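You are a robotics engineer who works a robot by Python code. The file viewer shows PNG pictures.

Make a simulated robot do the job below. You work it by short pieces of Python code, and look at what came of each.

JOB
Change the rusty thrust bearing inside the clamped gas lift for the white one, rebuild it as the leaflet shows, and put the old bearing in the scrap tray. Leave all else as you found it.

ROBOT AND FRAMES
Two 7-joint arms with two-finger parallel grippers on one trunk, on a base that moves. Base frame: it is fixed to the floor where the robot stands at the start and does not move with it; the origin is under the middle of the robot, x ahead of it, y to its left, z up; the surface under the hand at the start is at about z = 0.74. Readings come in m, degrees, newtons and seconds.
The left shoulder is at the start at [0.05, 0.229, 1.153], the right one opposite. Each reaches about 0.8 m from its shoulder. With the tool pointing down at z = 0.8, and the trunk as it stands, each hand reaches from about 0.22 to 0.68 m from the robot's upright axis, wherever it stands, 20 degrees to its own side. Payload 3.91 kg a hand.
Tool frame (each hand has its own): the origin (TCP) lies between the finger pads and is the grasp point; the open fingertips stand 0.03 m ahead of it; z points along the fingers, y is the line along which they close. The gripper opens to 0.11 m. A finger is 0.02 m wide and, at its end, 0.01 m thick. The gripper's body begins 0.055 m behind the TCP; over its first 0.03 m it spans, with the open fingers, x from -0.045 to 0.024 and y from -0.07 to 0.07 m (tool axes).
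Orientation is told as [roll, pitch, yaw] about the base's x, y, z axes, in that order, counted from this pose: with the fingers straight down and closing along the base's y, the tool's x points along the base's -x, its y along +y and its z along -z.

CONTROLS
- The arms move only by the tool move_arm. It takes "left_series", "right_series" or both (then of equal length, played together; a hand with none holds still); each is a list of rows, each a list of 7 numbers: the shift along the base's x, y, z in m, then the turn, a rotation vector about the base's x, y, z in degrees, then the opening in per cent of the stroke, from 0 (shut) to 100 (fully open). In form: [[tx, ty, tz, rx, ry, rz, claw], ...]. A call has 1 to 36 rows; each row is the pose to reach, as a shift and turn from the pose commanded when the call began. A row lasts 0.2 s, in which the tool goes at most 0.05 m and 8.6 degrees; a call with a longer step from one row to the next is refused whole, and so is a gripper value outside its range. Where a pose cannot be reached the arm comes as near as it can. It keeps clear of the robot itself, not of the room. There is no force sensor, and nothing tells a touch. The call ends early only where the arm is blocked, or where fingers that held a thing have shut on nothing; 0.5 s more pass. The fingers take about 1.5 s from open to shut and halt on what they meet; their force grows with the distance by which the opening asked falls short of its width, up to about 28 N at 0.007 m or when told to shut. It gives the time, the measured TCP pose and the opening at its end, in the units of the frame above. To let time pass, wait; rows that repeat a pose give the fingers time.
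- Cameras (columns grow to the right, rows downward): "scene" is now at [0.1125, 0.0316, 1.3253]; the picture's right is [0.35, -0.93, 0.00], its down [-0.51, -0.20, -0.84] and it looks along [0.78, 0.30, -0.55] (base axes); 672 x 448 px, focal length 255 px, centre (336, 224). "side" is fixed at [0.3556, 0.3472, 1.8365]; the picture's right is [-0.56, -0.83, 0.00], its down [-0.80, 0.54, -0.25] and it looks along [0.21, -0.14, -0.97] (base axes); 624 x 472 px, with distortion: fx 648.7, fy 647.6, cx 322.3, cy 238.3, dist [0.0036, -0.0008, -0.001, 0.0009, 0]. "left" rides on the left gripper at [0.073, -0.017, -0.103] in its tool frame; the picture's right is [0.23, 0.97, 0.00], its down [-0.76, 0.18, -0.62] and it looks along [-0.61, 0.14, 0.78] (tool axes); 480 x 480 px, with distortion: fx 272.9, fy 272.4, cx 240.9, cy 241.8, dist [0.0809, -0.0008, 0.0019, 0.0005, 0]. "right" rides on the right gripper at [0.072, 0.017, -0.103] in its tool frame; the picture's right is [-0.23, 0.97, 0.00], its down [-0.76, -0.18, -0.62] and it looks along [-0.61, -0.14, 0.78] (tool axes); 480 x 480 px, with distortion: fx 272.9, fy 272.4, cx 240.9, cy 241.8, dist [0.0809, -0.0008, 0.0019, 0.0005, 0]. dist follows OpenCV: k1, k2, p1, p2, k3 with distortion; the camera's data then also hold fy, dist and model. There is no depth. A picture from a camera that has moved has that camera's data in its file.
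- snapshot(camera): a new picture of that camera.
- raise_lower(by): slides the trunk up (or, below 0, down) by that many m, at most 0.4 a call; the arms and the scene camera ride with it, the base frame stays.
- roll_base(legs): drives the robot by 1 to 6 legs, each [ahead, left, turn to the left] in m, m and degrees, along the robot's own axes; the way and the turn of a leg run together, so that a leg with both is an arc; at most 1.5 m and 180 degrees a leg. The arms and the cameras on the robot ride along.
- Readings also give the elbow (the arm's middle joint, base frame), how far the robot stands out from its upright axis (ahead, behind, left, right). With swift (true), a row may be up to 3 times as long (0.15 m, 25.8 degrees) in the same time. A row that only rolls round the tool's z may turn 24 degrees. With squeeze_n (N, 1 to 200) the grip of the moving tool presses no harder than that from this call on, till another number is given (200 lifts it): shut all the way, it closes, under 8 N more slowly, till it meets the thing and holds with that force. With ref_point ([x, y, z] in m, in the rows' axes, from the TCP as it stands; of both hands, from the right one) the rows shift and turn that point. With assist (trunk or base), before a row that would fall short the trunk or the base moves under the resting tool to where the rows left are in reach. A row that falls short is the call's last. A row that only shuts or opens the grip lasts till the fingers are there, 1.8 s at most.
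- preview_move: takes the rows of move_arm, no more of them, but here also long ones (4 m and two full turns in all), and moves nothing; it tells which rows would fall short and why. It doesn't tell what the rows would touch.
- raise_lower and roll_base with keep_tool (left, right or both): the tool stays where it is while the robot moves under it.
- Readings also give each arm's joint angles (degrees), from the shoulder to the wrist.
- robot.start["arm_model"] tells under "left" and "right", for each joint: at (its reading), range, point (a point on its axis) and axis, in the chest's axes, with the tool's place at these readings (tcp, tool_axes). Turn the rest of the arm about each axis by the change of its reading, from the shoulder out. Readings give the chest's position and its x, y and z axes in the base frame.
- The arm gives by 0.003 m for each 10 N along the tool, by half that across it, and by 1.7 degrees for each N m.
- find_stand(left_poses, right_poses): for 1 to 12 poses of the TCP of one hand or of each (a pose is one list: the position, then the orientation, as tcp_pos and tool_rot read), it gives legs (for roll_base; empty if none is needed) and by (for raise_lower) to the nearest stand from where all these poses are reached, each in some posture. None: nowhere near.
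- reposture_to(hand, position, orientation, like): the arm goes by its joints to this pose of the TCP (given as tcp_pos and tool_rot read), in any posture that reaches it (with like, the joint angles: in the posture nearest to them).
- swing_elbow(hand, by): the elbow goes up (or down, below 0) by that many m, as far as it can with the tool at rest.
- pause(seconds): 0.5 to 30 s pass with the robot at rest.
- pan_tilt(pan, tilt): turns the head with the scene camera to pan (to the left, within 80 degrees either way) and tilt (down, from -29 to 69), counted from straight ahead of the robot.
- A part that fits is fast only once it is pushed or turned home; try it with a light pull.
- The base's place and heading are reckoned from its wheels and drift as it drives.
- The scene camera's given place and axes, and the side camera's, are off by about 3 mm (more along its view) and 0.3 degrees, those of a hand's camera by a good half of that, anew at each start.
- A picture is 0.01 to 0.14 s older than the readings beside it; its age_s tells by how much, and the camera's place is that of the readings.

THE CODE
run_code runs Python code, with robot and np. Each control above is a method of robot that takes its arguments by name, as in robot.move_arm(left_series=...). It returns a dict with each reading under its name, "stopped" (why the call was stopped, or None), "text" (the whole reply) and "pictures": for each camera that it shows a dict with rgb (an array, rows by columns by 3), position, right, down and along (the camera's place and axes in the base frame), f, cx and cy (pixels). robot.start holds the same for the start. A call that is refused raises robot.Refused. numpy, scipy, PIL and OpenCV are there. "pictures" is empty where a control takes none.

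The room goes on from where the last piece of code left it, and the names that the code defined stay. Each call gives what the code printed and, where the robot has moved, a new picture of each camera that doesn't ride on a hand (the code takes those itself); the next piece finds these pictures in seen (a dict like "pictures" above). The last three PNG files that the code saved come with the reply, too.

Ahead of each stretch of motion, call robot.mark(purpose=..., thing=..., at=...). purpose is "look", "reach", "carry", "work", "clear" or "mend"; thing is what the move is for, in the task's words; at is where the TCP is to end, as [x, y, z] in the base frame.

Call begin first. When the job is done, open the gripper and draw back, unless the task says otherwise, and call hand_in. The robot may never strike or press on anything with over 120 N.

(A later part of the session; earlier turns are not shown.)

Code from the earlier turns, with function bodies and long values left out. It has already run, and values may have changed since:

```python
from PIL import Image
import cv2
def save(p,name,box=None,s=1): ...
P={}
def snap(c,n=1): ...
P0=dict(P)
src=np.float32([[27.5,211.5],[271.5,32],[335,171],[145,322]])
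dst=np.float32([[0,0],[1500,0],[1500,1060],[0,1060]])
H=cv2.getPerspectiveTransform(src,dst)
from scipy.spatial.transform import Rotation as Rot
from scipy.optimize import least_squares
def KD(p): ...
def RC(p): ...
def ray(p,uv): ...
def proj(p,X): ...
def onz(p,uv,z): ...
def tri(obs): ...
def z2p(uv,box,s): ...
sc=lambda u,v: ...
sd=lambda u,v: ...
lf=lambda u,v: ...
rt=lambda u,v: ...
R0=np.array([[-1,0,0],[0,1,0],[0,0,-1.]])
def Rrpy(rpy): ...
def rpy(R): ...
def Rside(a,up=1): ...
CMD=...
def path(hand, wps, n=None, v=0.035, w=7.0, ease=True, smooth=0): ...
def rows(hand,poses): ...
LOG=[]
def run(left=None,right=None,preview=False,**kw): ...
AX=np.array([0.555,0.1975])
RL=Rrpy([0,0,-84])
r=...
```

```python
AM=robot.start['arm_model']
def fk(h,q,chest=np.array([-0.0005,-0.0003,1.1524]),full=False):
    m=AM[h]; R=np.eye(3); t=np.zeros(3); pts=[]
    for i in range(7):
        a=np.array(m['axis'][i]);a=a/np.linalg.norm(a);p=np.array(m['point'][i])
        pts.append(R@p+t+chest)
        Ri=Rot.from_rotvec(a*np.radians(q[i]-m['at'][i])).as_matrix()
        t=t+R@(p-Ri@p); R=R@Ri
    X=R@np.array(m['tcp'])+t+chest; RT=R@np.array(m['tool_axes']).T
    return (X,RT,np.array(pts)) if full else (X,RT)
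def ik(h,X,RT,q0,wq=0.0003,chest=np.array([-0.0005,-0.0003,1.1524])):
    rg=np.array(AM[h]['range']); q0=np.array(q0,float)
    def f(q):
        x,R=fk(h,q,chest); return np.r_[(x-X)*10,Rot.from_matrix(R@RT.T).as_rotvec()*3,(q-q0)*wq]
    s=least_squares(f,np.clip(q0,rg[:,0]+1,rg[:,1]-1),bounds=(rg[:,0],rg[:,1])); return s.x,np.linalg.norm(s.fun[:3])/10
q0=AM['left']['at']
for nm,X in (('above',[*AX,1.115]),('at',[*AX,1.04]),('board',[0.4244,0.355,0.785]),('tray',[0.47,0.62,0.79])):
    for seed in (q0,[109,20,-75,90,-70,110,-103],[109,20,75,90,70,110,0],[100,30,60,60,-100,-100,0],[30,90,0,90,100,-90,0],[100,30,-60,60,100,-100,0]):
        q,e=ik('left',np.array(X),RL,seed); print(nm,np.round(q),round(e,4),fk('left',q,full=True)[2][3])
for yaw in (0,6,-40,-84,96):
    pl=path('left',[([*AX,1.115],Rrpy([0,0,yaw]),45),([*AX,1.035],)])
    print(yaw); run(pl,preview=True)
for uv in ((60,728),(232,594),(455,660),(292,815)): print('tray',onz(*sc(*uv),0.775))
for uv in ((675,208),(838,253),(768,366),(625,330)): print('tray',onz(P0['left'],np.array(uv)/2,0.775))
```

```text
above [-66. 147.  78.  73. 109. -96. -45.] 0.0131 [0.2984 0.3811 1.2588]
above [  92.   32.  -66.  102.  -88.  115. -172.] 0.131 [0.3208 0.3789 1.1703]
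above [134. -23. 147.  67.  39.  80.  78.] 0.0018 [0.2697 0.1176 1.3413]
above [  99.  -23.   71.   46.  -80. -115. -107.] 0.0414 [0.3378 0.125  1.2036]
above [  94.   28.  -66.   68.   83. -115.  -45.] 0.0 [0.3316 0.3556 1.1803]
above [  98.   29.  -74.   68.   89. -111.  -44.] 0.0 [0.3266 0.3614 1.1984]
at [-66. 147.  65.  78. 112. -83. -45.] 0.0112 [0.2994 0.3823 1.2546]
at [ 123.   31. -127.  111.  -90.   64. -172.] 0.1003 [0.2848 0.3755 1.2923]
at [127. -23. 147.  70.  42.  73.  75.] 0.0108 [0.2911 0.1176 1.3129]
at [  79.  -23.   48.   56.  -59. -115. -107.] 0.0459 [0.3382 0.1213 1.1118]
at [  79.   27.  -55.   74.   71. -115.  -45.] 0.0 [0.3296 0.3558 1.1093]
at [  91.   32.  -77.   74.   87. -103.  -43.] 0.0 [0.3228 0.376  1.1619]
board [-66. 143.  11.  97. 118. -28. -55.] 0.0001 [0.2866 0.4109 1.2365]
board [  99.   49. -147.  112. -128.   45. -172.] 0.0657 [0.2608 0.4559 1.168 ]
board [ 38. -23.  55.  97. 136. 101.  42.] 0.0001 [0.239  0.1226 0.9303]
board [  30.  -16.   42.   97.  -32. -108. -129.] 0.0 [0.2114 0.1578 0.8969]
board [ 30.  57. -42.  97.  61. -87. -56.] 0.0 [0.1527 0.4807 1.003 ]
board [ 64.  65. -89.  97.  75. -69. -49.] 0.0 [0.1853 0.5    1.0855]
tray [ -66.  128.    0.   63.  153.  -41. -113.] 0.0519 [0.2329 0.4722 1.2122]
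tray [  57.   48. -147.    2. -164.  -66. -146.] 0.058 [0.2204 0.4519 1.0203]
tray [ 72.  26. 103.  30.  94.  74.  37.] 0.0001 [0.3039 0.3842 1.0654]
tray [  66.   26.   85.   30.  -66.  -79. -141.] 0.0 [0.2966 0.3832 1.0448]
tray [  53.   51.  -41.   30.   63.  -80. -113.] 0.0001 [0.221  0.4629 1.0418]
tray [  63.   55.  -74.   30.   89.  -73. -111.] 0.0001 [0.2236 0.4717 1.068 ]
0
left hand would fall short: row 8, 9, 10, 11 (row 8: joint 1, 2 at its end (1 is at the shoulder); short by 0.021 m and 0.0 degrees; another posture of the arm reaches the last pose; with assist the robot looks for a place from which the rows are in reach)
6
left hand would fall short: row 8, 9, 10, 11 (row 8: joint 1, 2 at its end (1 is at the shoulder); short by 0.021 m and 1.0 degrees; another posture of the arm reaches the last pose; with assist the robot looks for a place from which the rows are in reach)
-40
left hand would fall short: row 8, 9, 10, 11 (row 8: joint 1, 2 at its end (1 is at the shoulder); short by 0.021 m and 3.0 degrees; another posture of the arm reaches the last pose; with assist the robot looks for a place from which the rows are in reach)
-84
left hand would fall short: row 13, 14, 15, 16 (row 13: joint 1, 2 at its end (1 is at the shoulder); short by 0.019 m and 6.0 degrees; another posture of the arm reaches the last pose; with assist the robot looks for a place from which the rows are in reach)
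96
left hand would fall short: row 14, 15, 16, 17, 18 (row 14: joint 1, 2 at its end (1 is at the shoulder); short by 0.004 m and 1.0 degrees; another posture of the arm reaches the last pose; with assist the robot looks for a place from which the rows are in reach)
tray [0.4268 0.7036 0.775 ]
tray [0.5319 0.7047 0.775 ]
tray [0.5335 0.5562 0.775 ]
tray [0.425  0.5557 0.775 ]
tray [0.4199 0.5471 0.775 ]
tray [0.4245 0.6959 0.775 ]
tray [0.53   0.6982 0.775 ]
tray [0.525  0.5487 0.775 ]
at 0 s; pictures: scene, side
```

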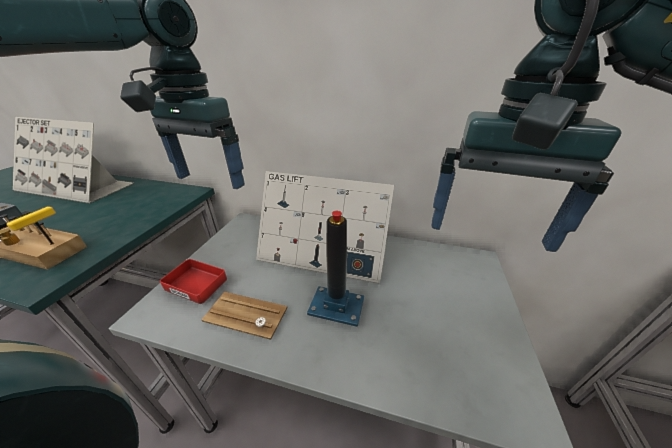

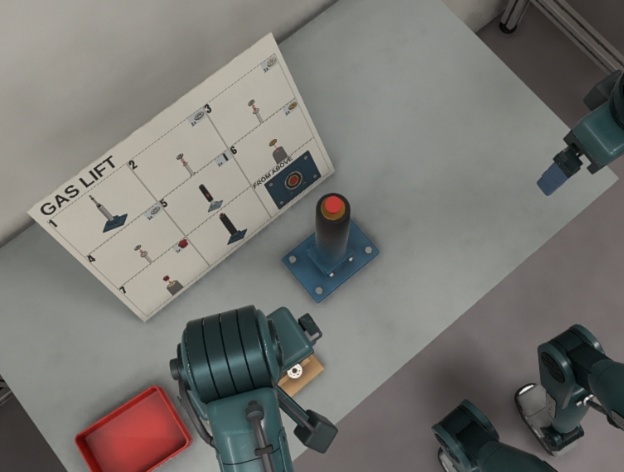

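```python
qg,e=ik('left',np.array([*AX,1.135]),RL,[110,28,-88,68,98,-105,-44]); print(qg,e)
for t in np.linspace(0,1,11):
    X,R,pts=fk('left',np.array(q0)*(1-t)+qg*t,full=True); print(round(t,1),X,np.round(rpy(R)),pts[3])
# right arm postures
qr=AM['right']['at']
for a in (60,70,80):
    RR=Rside(a,1); pre=np.r_[AX,0.98]-0.10*RR[:,2]
    pr=path('right',[(pre,RR,100),([*AX,0.98],),([*AX,1.26],),([0.52,0.03,1.26],),([0.52,0.03,1.0],)])
    q=qr
    print(a)
    for i,(p,R,c) in enumerate(pr):
        q,e=ik('right',p,R,q)
        if i%4==0 or i==len(pr)-1: print('  ',p,np.round(q),round(e,4),fk('right',q,full=True)[2][3])
```

```text
[ 107.7899   28.7492  -88.0002   65.3627  100.0864 -105.984   -45.6858] 1.0321151873731976e-06
0.0 [0.4221 0.3847 1.1717] [ 0. -0.  0.] [0.1342 0.4669 1.3329]
0.1 [0.3955 0.4606 1.169 ] [-6. -4.  5.] [0.0877 0.4993 1.3   ]
0.2 [0.3736 0.5094 1.1401] [-13.  -6.   6.] [0.0599 0.5226 1.2524]
0.3 [0.3686 0.5271 1.0958] [-21.  -7.   4.] [0.0551 0.5358 1.1989]
0.4 [0.3844 0.5143 1.0512] [-28.  -9.  -1.] [0.0737 0.5384 1.1492]
0.5 [0.4167 0.4758 1.0192] [-32. -12. -11.] [0.112  0.5304 1.1125]
0.6 [0.4564 0.4197 1.0073] [-32. -16. -23.] [0.1631 0.5122 1.0957]
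0.7 [0.494  0.3555 1.0164] [-28. -19. -39.] [0.218  0.4848 1.1021]
0.8 [0.5236 0.2926 1.0431] [-20. -18. -56.] [0.2672 0.4493 1.1313]
0.9 [0.5437 0.2385 1.0832] [-10. -12. -72.] [0.3023 0.4072 1.1793]
1.0 [0.555  0.1975 1.135 ] [  0.   0. -84.] [0.3172 0.3603 1.2391]
60
   [ 0.4157 -0.0446  1.1704] [ 108.   20.  -75.   90.  -70.  108. -102.] 0.0 [ 0.3308 -0.3175  1.2502]
   [ 0.4342 -0.0124  1.1309] [ 98.  24. -73.  90. -67.  92. -88.] 0.0 [ 0.337  -0.3373  1.1985]
   [0.4527 0.0198 1.0915] [ 86.  28. -71.  93. -67.  71. -75.] 0.0 [ 0.3312 -0.3594  1.1393]
   [0.4712 0.052  1.0521] [ 73.  31. -71.  98. -72.  46. -62.] 0.0 [ 0.3158 -0.3713  1.0792]
   [0.4897 0.0842 1.0126] [ 63.  29. -75. 100. -87.  17. -40.] 0.0 [ 0.3021 -0.3628  1.0306]
   [0.5171 0.1318 0.98  ] [  38.   10.  -54.   91. -128.   16.  -14.] 0.0 [ 0.2479 -0.2696  0.9169]
   [0.555  0.1975 1.044 ] [  49.   -3.  -52.   78. -131.   20.  -10.] 0.0 [ 0.2898 -0.1994  0.9578]
   [0.555  0.1975 1.1839] [  61.   -7.  -44.   82. -136.   37.    0.] 0.0 [ 0.3234 -0.1758  1.0161]
   [0.5419 0.135  1.26  ] [  67.   -1.  -37.   91. -131.   48.    4.] 0.0 [ 0.3405 -0.2112  1.0453]
   [0.52   0.03   1.2274] [  57.   14.  -31.  107. -120.   51.   -0.] 0.0 [ 0.3119 -0.2957  1.0001]
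   [0.52   0.03   1.0874] [  38.   19.  -36.  108. -118.   36.  -16.] 0.0 [ 0.2469 -0.3186  0.9299]
   [0.52 0.03 1.  ] [  31.   21.  -40.  102. -106.   25.  -34.] 0.0 [ 0.2146 -0.3291  0.909 ]
70
   [ 0.4162 -0.0447  1.1702] [ 108.   20.  -75.   90.  -70.  109. -102.] 0.0 [ 0.331  -0.3169  1.2501]
   [ 0.4384 -0.0131  1.1298] [ 98.  23. -73.  87. -66.  94. -90.] 0.0 [ 0.3393 -0.3312  1.1981]
   [0.4607 0.0184 1.0893] [ 86.  26. -71.  88. -64.  75. -80.] 0.0 [ 0.3361 -0.3482  1.1382]
   [0.4829 0.0499 1.0488] [ 73.  28. -69.  90. -63.  53. -72.] 0.0 [ 0.3218 -0.3568  1.0745]
   [0.5052 0.0814 1.0084] [ 59.  25. -67.  90. -63.  30. -66.] 0.0 [ 0.3002 -0.3451  1.0102]
   [0.5348 0.142  0.98  ] [ 50.  12. -64.  80. -63.  15. -67.] 0.0 [ 0.2914 -0.278   0.9638]
   [0.555  0.1975 1.0579] [ 68.   6. -75.  73. -61.   8. -54.] 0.0 [ 0.339  -0.2404  1.0404]
   [0.555  0.1975 1.1948] [ 95.   8. -89.  75. -51.   4. -35.] 0.0 [ 0.3584 -0.2507  1.1773]
   [0.5403 0.1273 1.26  ] [104.  20. -90.  86. -47.   7. -30.] 0.0 [ 0.3388 -0.3167  1.2241]
   [0.52   0.03   1.2225] [ 95.  38. -83. 101. -48.  11. -36.] 0.0 [ 0.3049 -0.4047  1.1751]
   [0.52   0.03   1.0856] [ 67.  37. -73. 101. -51.  11. -55.] 0.0 [ 0.2915 -0.3993  1.0575]
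   [0.52 0.03 1.  ] [ 49.  32. -62.  95. -51.  18. -72.] 0.0 [ 0.2622 -0.3785  0.9823]
80
   [ 0.4168 -0.0446  1.17  ] [ 108.   20.  -75.   89.  -70.  109. -102.] 0.0 [ 0.3313 -0.3162  1.2499]
   [ 0.4439 -0.0124  1.1274] [ 97.  21. -73.  83. -65.  96. -92.] 0.0 [ 0.342  -0.3241  1.1965]
   [0.4709 0.0198 1.0849] [ 85.  23. -71.  81. -61.  79. -85.] 0.0 [ 0.3415 -0.3338  1.1352]
   [0.498  0.0519 1.0423] [ 72.  23. -67.  80. -57.  60. -80.] 0.0 [ 0.3291 -0.3356  1.0686]
   [0.5251 0.0841 0.9997] [ 57.  20. -62.  78. -52.  41. -79.] 0.0 [ 0.305  -0.3169  0.9991]
   [0.5504 0.1715 0.98  ] [ 53.   3. -60.  62. -50.  32. -83.] 0.0 [ 0.305  -0.2284  0.9758]
   [0.555  0.1975 1.0908] [ 68.   3. -66.  66. -52.  26. -66.] 0.0 [ 0.3412 -0.2256  1.0458]
   [0.555  0.1975 1.228 ] [ 87.   3. -69.  65. -50.  26. -48.] 0.0 [ 0.36   -0.2282  1.1431]
   [0.5335 0.0945 1.26  ] [ 89.  22. -68.  83. -49.  28. -41.] 0.0 [ 0.3444 -0.3268  1.1543]
   [0.52   0.03   1.1887] [ 76.  33. -64.  94. -47.  30. -50.] 0.0 [ 0.3128 -0.3844  1.097 ]
   [0.52   0.03   1.0515] [ 56.  31. -60.  91. -46.  31. -70.] 0.0 [ 0.2832 -0.3738  1.0076]
   [0.52 0.03 1.  ] [ 49.  29. -58.  87. -45.  34. -78.] 0.0 [ 0.269 -0.363  0.978]
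at 0 s; pictures: none, as the robot has not moved
```

```python
robot.mark(purpose="reach",thing="red cap of the gas lift",at=[0.555,0.1975,1.058])
tgt=np.array([0.55,0.215,1.17])
qg,e=ik('left',tgt,RL,[115,28,-92,65,104,-106,-46]); print(qg,e)
r=robot.reposture_to(hand='left',position=tgt.tolist(),orientation=[0,0,-84],like=[float(x) for x in qg])
print(r['text'])
CMD['left']=[tgt,RL,100.]
P['left']=snap('left',4); save(P['left'],'left.png',s=2); print(P['left']['position'])
```

```text
[ 113.8257   29.2854  -92.533    62.6051  104.6125 -107.5468  -48.8716] 1.301025618074537e-06
time_s: 5.3
left_tcp_pos: [0.5491, 0.2141, 1.1713]
left_tool_rot: [-0.4, 0.1, -84.1]
left_opening: 0.1098
left_joint angles: [116.7, 28.9, -98.4, 62.4, 108.7, -105.3, -49.7]
left_elbow: [0.3033, 0.3628, 1.2777]
right_tcp_pos: [0.4136, -0.048, 1.1753]
right_tool_rot: [0.1, 0.0, 0.0]
right_opening: 0.1102
right_joint angles: [109.3, 19.8, -75.4, 90.4, -70.5, 110.1, -103.5]
right_elbow: [0.3308, -0.3156, 1.2569]
trunk travel left (down, up): [-0.373, 0.13]
robot x, y, heading: [-0.001, 0.0001, -0.1]
stands out: [0.621, 0.295, 0.427, 0.381]
chest position: [-0.0005, -0.0004, 1.1524]
chest axes: [[1.0, 0.0, -0.0001], [0.0, 1.0, 0.0001], [0.0001, -0.0001, 1.0]]
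head pan, tilt: [20.8, 33.4]
[0.5269 0.2854 1.2745]
at 5 s; pictures: scene, side, left.png
```

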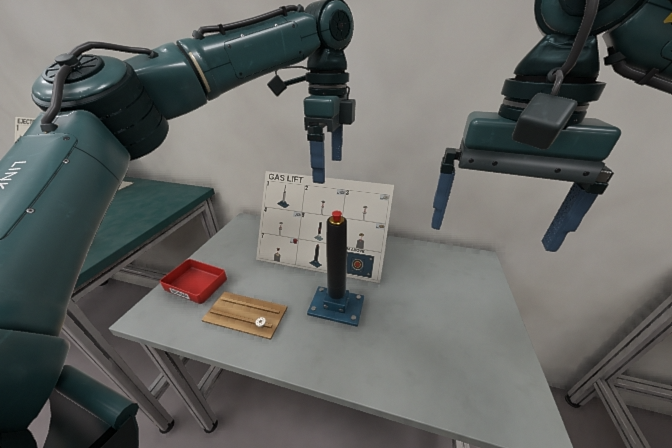

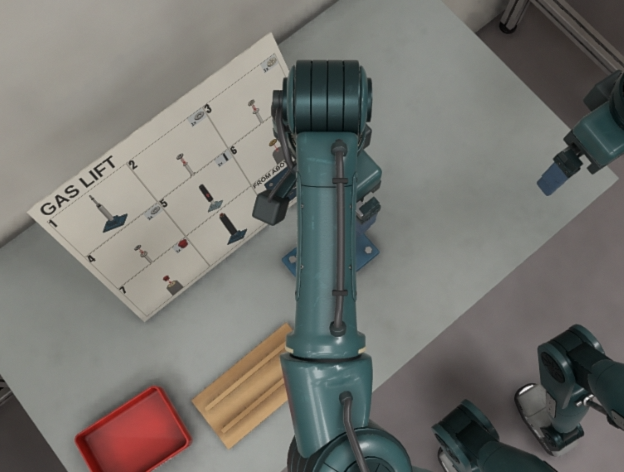

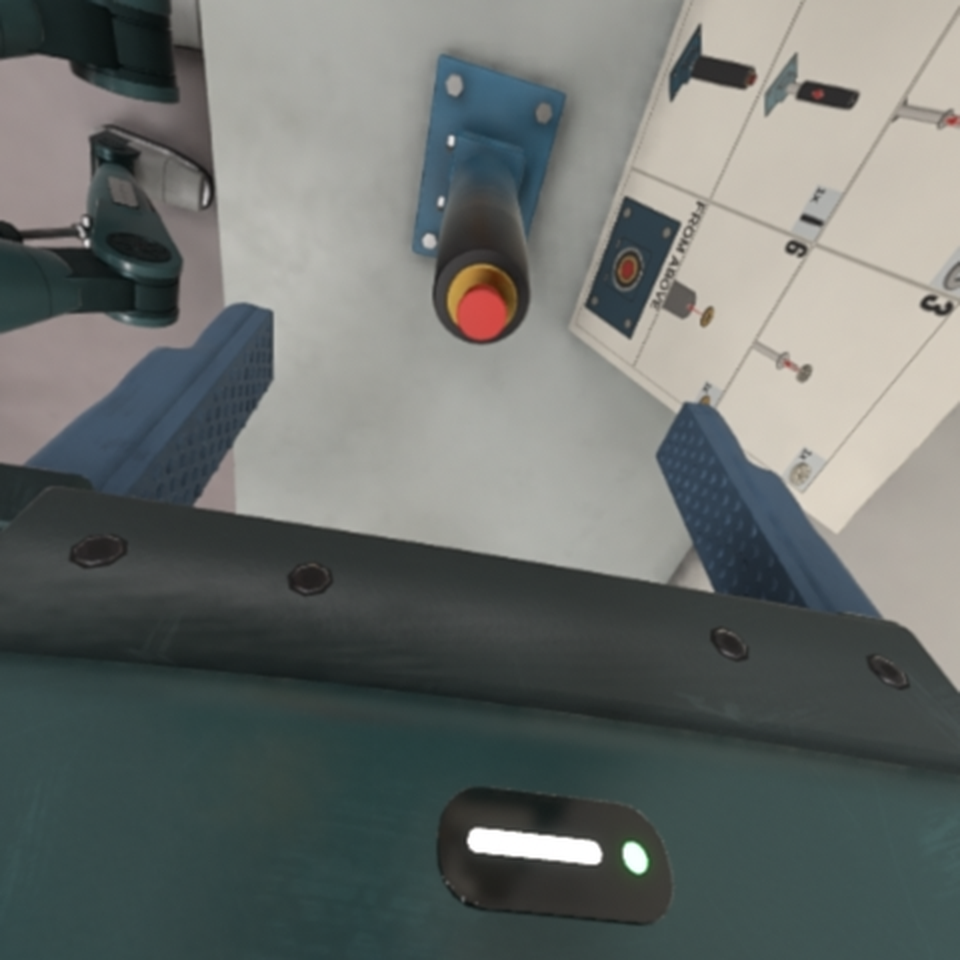

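```python
P1=dict(left=P['left'],scene=snap('scene',3),side=snap('side',3))
def camoff(p,r,h):
    R=Rrpy(r[h+'_tool_rot']); return R.T@(p['position']-np.array(r[h+'_tcp_pos'])),R.T@RC(p)
print(camoff(P0['left'],robot.start,'left')); print(camoff(P1['left'],r,'left')); print(camoff(P0['right'],robot.start,'right'))
print(fk('left',r['left_joint angles'])[0],rpy(fk('left',r['left_joint angles'])[1]))
l1=lambda u,v:(P1['left'],z2p((u,v),(0,0),2))
print('cap',tri([l1(482,312),sc(1121,319),sd(1253,738)]),onz(*l1(482,312),1.0436))
print('bolt near left',tri([l1(455,85),lf(694,390)]),onz(*l1(455,85),0.757))
print('bolt far left',tri([l1(544,112),lf(708,567)]),onz(*l1(544,112),0.757))
print('bolt near right',tri([l1(429,241),lf(388,340)]),onz(*l1(429,241),0.757))
RR=Rside(80,1); pre=np.r_[AX,0.975]-0.11*RR[:,2]
pr=path('right',[(pre,RR,80)])
pl=path('left',[([*AX,1.09],RL,42)],n=len(pr))
run(pl,pr,preview=True)
save(P1['left'],'left.png',box=(280,0,480,270),s=5)
```

```text
(array([ 0.0733, -0.017 , -0.1043]), array([[ 0.2276, -0.762 , -0.6062],
       [ 0.9737,  0.1783,  0.1416],
       [ 0.0002, -0.6226,  0.7826]]))
(array([ 0.0734, -0.0155, -0.103 ]), array([[ 0.2275, -0.762 , -0.6063],
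       [ 0.9738,  0.1759,  0.1443],
       [-0.0033, -0.6232,  0.782 ]]))
(array([ 0.0728,  0.0161, -0.1038]), array([[-0.227 , -0.7612, -0.6075],
       [ 0.9739, -0.1768, -0.1424],
       [ 0.001 , -0.624 ,  0.7814]]))
[0.5497 0.2154 1.1693] [ -0.3268   0.2492 -83.9417]
cap (array([0.5555, 0.1986, 1.0421]), [array([-0.5,  2.9]), array([0.1, 0.2]), array([-1.5,  1.3])]) [0.5549 0.2016 1.0436]
bolt near left (array([0.5145, 0.2501, 0.7527]), [array([-0.6,  0.8]), array([0.7, 0.5])]) [0.5152 0.2516 0.757 ]
bolt far left (array([0.5844, 0.2572, 0.7531]), [array([-0.6,  0.7]), array([0.6, 0.4])]) [0.5845 0.2585 0.757 ]
bolt near right (array([0.5243, 0.1405, 0.7557]), [array([-0.4,  0.5]), array([0.7, 0.4])]) [0.5248 0.1419 0.757 ]
every row is in reach
at 5 s; pictures: scene, side, left.png
```

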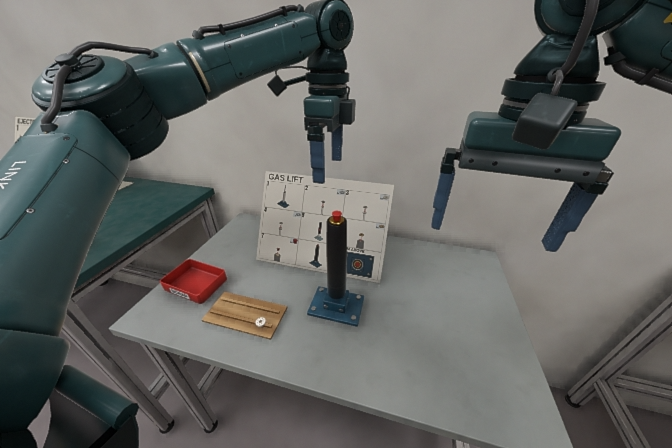

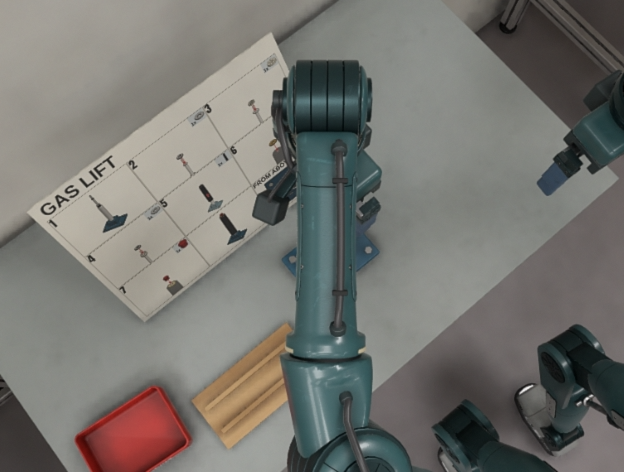

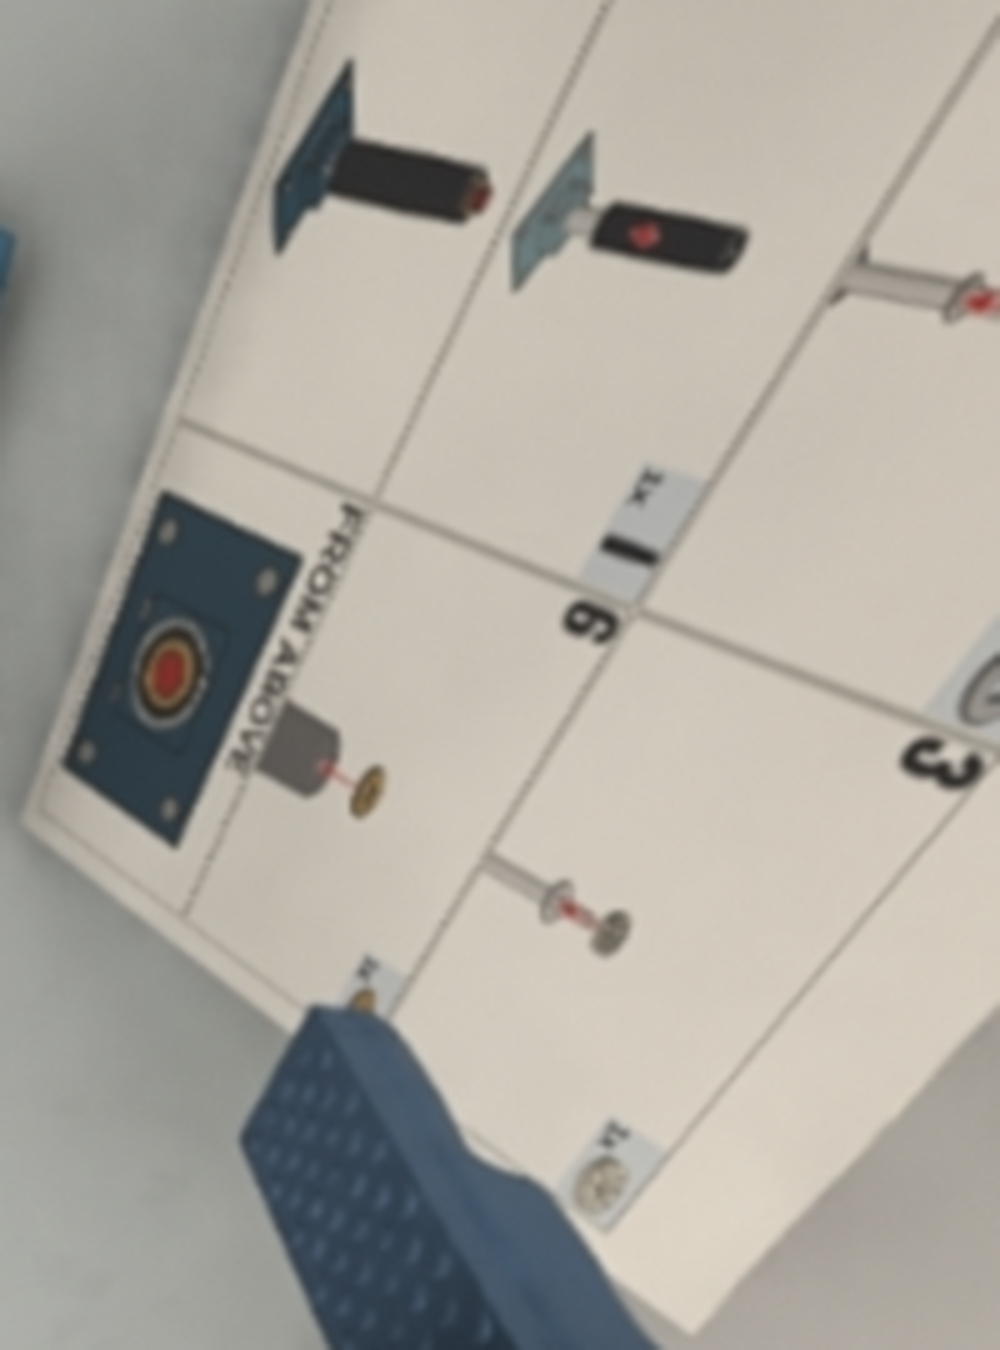

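```python
AX=np.array([0.555,0.199])
pre=np.r_[AX,0.975]-0.11*RR[:,2]
pr=path('right',[(pre,RR,80)])
pl=path('left',[([*AX,1.09],RL,42)],n=len(pr))
robot.mark(purpose="reach",thing="red cap (left hand) and outer tube (right hand) of the gas lift",at=[0.555,0.199,1.058])
r=run(pl,pr)
VIEWS=[]
def look(r,cams=('left','right'),n=4):
    V={c:snap(c,n) for c in cams}; V['r']=r; V['cmd']={h:list(CMD[h]) for h in CMD}; VIEWS.append(V)
    for h in ('left','right'):
        if h in cams:
            p=V[h]; pc,Rc,_=CMD[h]; X,R=fk(h,r[h+'_joint angles'],np.array(r['chest position']))
            print(h,'cam-read',camoff(p,r,h)[0],'cam-cmd',Rc.T@(p['position']-pc),'fk',X,rpy(R).round(2))
    print('view',len(VIEWS)-1)
    return V
V=look(r)
save(V['left'],'left.png',s=2); save(V['right'],'right.png',s=2)
```

```text
left cmd [0.555 0.199 1.09 ] read [0.5544, 0.201, 1.089] [-0.1, 0.1, -84.1] open 0.0478 q [109.2, 31.0, -98.8, 70.3, 105.1, -96.7, -45.1]
right cmd [0.5359 0.0907 0.975 ] read [0.535, 0.0906, 0.973] [-150.6, 89.9, 109.7] open 0.0894 q [51.5, 18.3, -62.5, 76.2, -41.9, 32.2, -85.7]
t 9.4 stopped None chest [-0.0018, -0.0001, 1.1521] base [-0.001, 0.0001, -0.1]
left cam-read [ 0.0726 -0.0155 -0.1054] cam-cmd [ 0.0745 -0.0156 -0.1046] fk [0.5531 0.1997 1.0901] [ -0.05  -0.04 -84.03]
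right cam-read [ 0.0714  0.0161 -0.1033] cam-cmd [ 0.0692  0.0158 -0.1036] fk [0.5336 0.0903 0.973 ] [157.88  89.9   58.04]
view 0
at 9 s; pictures: scene, side, left.png, right.png
```

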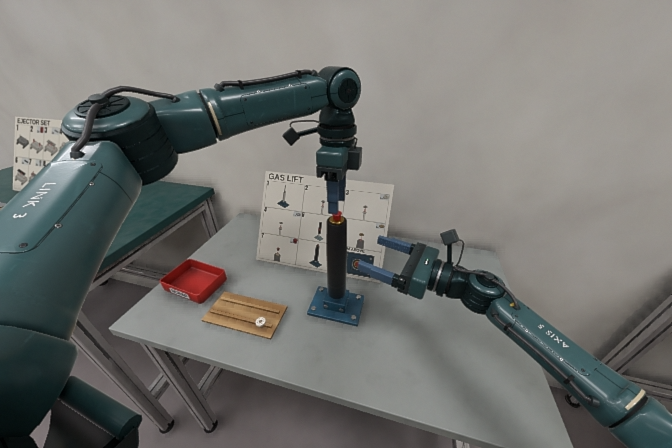

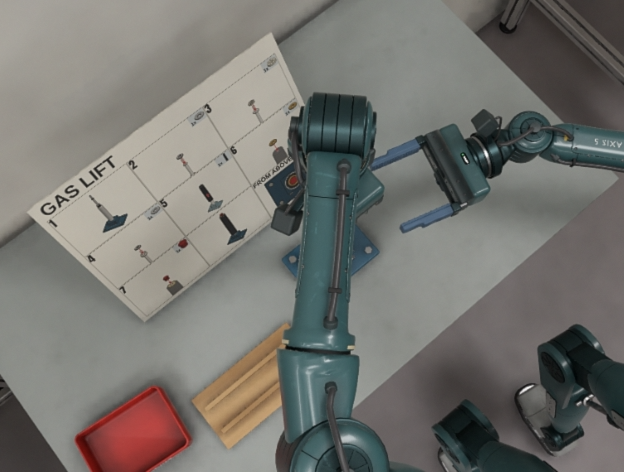

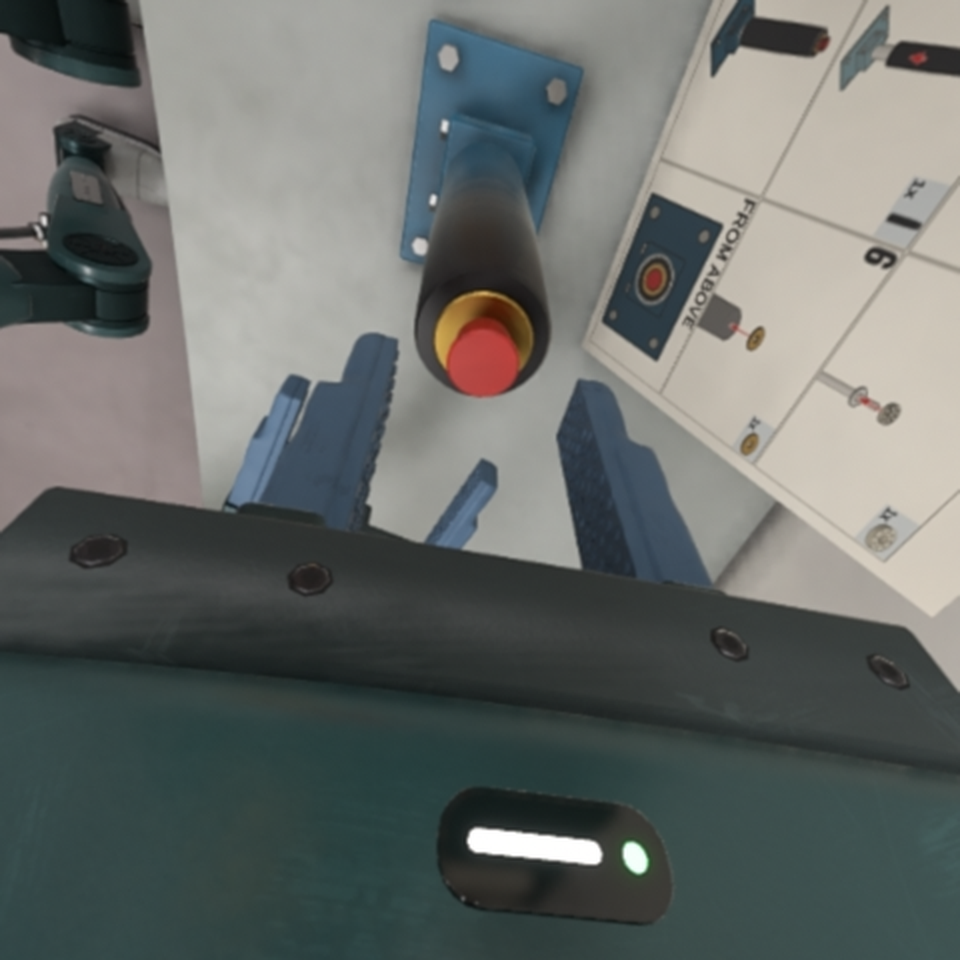

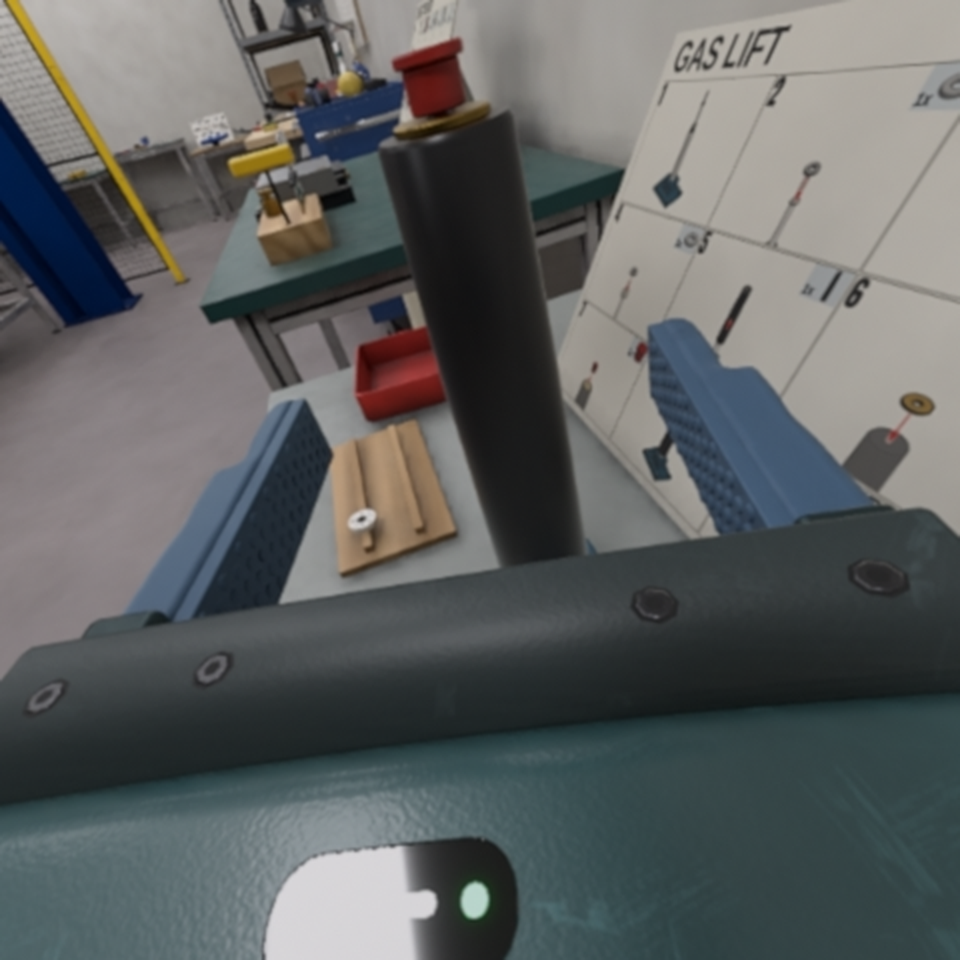

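```python
from PIL import ImageDraw
from scipy.ndimage import map_coordinates, gaussian_filter1d
def planeview(p,O,U,W,ur,wr,s=14,grid=5,name=None,gain=1.,lab=(0,0)):
    # O origin, U right, W up; ranges in mm
    us=np.arange(ur[0],ur[1],1/s); ws=np.arange(wr[1],wr[0],-1/s)
    uu,ww=np.meshgrid(us,ws); X=np.array(O)+uu[...,None]*1e-3*np.array(U)+ww[...,None]*1e-3*np.array(W)
    K,D=KD(p); Xc=(X-p['position'])@RC(p); x=Xc[...,0]/Xc[...,2]; y=Xc[...,1]/Xc[...,2]; r2=x*x+y*y
    k=1+D[0]*r2+D[1]*r2*r2
    xd=x*k+2*D[2]*x*y+D[3]*(r2+2*x*x); yd=y*k+D[2]*(r2+2*y*y)+2*D[3]*x*y
    im=cv2.remap(p['rgb'],(K[0,0]*xd+K[0,2]).astype(np.float32),(K[1,1]*yd+K[1,2]).astype(np.float32),cv2.INTER_LANCZOS4)
    if gain!=1: im=(255*(im/255.)**(1/gain)).astype(np.uint8)
    im=Image.fromarray(im); d=ImageDraw.Draw(im)
    if grid:
        for u in range(int(np.ceil(ur[0]/grid))*grid,int(ur[1])+1,grid):
            xx=(u-ur[0])*s; d.text((xx+2,2),str(u+lab[0]),fill=(0,255,0))
            for w in range(int(np.ceil(wr[0]/grid))*grid,int(wr[1])+1,grid):
                yy=(wr[1]-w)*s; c=(0,255,0) if u and w else (0,255,255); d.line([xx-3,yy,xx+3,yy],fill=c); d.line([xx,yy-3,xx,yy+3],fill=c)
        for w in range(int(np.ceil(wr[0]/grid))*grid,int(wr[1])+1,grid): d.text((2,(wr[1]-w)*s+2),str(w+lab[1]),fill=(0,255,0))
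    if name: im.save(name)
    return im
def sideview(p,xy,z0,ur=(-35,35),wr=(0,60),**k):
    d=np.r_[xy,0]-np.r_[p['position'][:2],0]; d/=np.linalg.norm(d); U=np.array([d[1],-d[0],0])
    return planeview(p,np.r_[xy,z0],U,[0,0,1],ur,wr,lab=(0,int(round(z0*1000))),**k)
EY=RL[:,1]; EX=RL[:,0]
def topview(p,X,ur=(-35,35),wr=(-30,30),**k): return planeview(p,X,EY,EX,ur,wr,**k)
def circ(C,rad,ang):
    a=np.radians(ang); return np.array(C)+rad*(np.cos(a)[:,None]*EY+np.sin(a)[:,None]*EX)
def edges(p,C,rad,ang,chan,w=3.,sign=-1):
    uv=proj(p,circ(C,rad,ang)); t=proj(p,circ(C,rad,ang+1))-proj(p,circ(C,rad,ang-1)); n=np.c_[t[:,1],-t[:,0]]; n/=np.linalg.norm(n,axis=1)[:,None]
    n*=np.sign(((uv-proj(p,C))*n).sum(1))[:,None]
    img=p['rgb'].astype(float); ss=np.arange(-w-2,w+2.01,0.1); out=[]
    for q,nn in zip(uv,n):
        pts=q+ss[:,None]*nn
        pr=np.stack([map_coordinates(img[...,c],[pts[:,1],pts[:,0]],order=1,mode='nearest') for c in range(3)],1)
        g=gaussian_filter1d(pr,6,axis=0,order=1)
        g=np.linalg.norm(g,axis=1) if chan is None else sign*(g@np.array(chan,float))
        g[np.abs(ss)>w]=-1e9; out.append(pts[np.argmax(g)])
    return np.array(out)
def fitcirc(p,C,rad,ang=np.arange(0,360,6.),chan=None,free='r',w=4.,sign=-1,show=None,quiet=False):
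    C=np.array(C,float); ang=np.array(ang,float)
    for it in range(4):
        E=edges(p,C,rad,ang,chan,w if it<2 else 1.5,sign)
        dirs=np.array([ray(p,e)[1] for e in E]); o=p['position']
        def f(v):
            z=v[2] if free=='z' else C[2]; rr=v[2] if free=='r' else rad
            X=o+dirs*((z-o[2])/dirs[:,2])[:,None]; return (np.linalg.norm(X[:,:2]-v[:2],axis=1)-rr)*1000
        s=least_squares(f,[C[0],C[1],rad if free=='r' else C[2]] if free else [C[0],C[1]],loss='soft_l1',f_scale=0.1,x_scale=1e-3)
        C[:2]=s.x[:2]
        if free=='r': rad=s.x[2]
        elif free=='z': C[2]=s.x[2]
    if not quiet: print('  circle',np.round(C*1000,2),'dia',round(rad*2000,2),'rms',round(np.sqrt(np.mean(s.fun**2)),3))
    if show:
        c=proj(p,C); b=(int(c[0])-50,int(c[1])-50,int(c[0])+50,int(c[1])+50)
        im=Image.fromarray(p['rgb']).crop(b).resize((900,900),Image.LANCZOS); d=ImageDraw.Draw(im)
        for e in list(E)+[c]:
            x,y=(e-b[:2]+.5)*9; d.ellipse([x-2,y-2,x+2,y+2],fill=(0,255,0))
        im.save(show)
    return C,rad
for p in (P1['left'],V['left']):
    for z in (1.040,1.043):
        C,rad=fitcirc(p,[0.555,0.201,z],0.011,chan=[1,-1,0])
    C,rad=fitcirc(p,[0.555,0.201,1.024],0.016,ang=np.arange(-30,210,5.),chan=[1,0,-1])
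topview(V['left'],[*AX,1.042],name='a.png')
sideview(V['right'],AX,1.0,name='b.png',gain=1.5)
```

```text
circle [ 555.37  199.05 1040.  ] dia 22.59 rms 0.403
  circle [ 555.01  200.15 1043.  ] dia 22.3 rms 0.396
  circle [ 555.42  199.63 1024.  ] dia 32.08 rms 0.106
  circle [ 555.98  199.94 1040.  ] dia 22.64 rms 0.23
  circle [ 555.5   201.33 1043.  ] dia 22.2 rms 0.22
  circle [ 556.12  200.42 1024.  ] dia 32.47 rms 0.085
at 9 s; pictures: a.png, b.png
```

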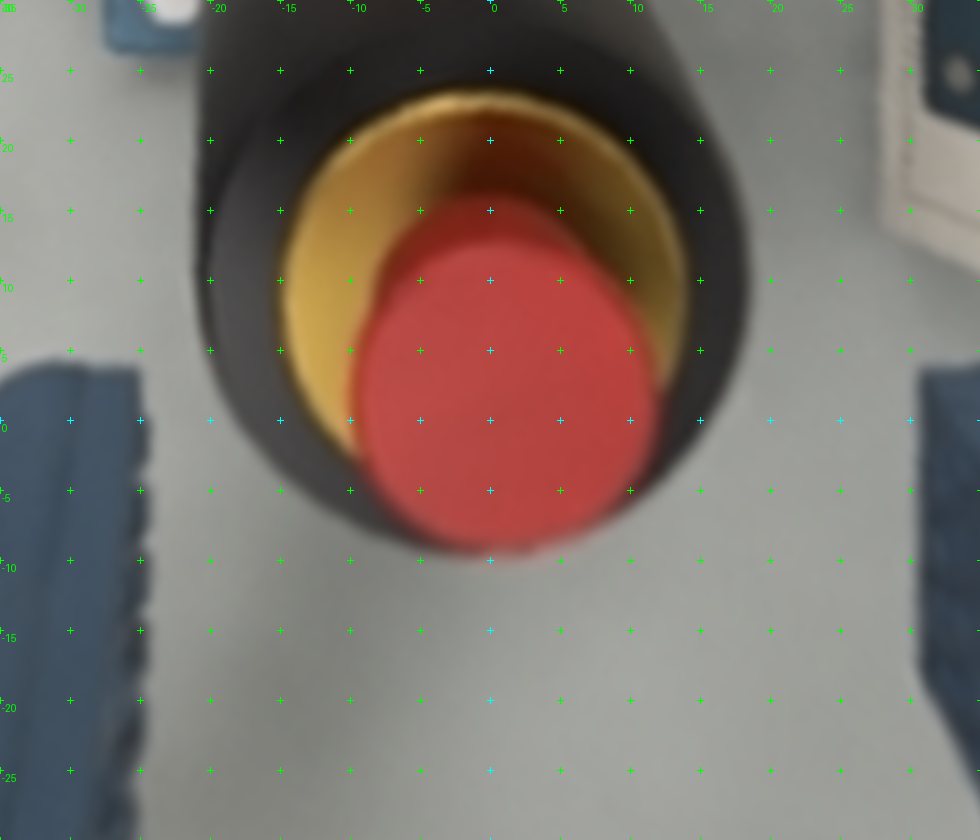

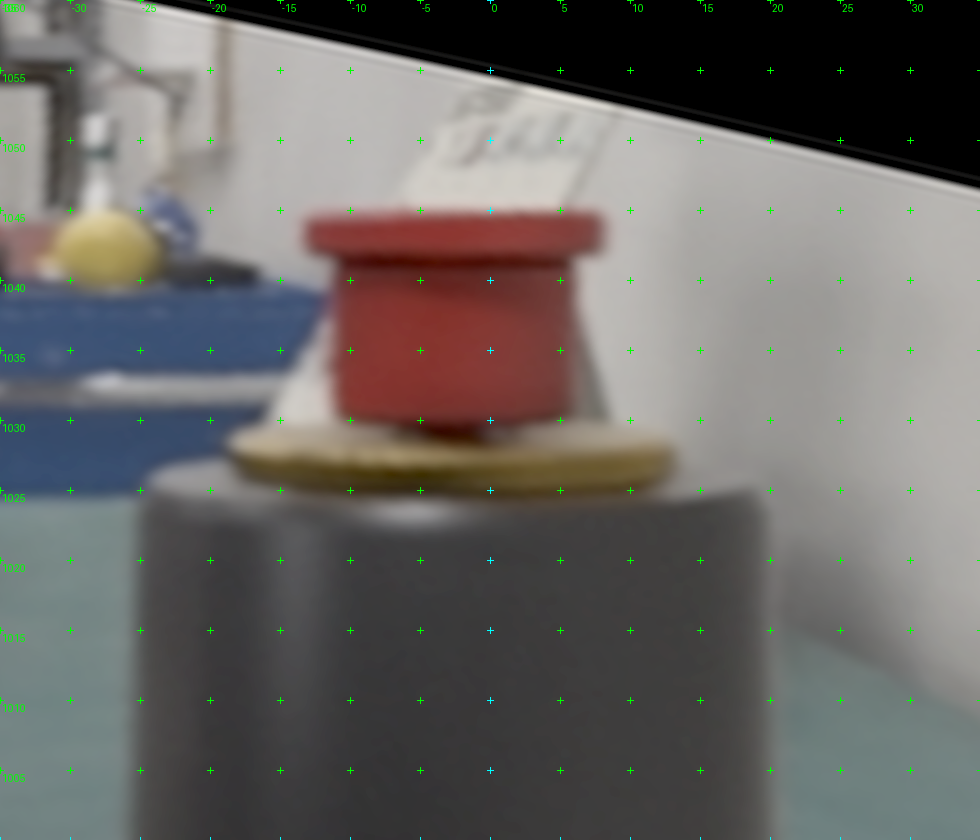

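```python
CL_off=np.array([0.0731,-0.016,-0.1042]); CL_R=camoff(P0['left'],robot.start,'left')[1]
CR_off=np.array([0.0721,0.0161,-0.1036]); CR_R=camoff(P0['right'],robot.start,'right')[1]
def intool(p,h='left'):
    off,R=(CL_off,CL_R) if h=='left' else (CR_off,CR_R)
    q=dict(p); q['position']=off; q['right'],q['down'],q['along']=R.T; return q
print(camoff(V['left'],V['r'],'left')[1]); print(CL_R)
a=planeview(intool(P1['left']),[0,0,0.03],[0,1,0],[1,0,0],(-70,70),(-20,20),s=11,gain=1.5)
b=planeview(intool(V['left']),[0,0,0.03],[0,1,0],[1,0,0],(-70,70),(-20,20),s=11,gain=1.5)
Image.fromarray(np.vstack([a,b])).save('a.png')
a=planeview(intool(P0['right'],'right'),[0,0,0.03],[0,1,0],[1,0,0],(-70,70),(-20,20),s=11,gain=1.5)
b=planeview(intool(V['right'],'right'),[0,0,0.03],[0,1,0],[1,0,0],(-70,70),(-20,20),s=11,gain=1.5)
Image.fromarray(np.vstack([a,b])).save('b.png')
V['side']=snap('side',4); V['scene']=snap('scene',4)
save(V['side'],'c.png',box=(360,115,480,245),s=8)
```

```text
[[ 0.2285 -0.7606 -0.6077]
 [ 0.9735  0.1796  0.1413]
 [ 0.0017 -0.6239  0.7815]]
[[ 0.2276 -0.762  -0.6062]
 [ 0.9737  0.1783  0.1416]
 [ 0.0002 -0.6226  0.7826]]
at 9 s; pictures: a.png, b.png, c.png
```

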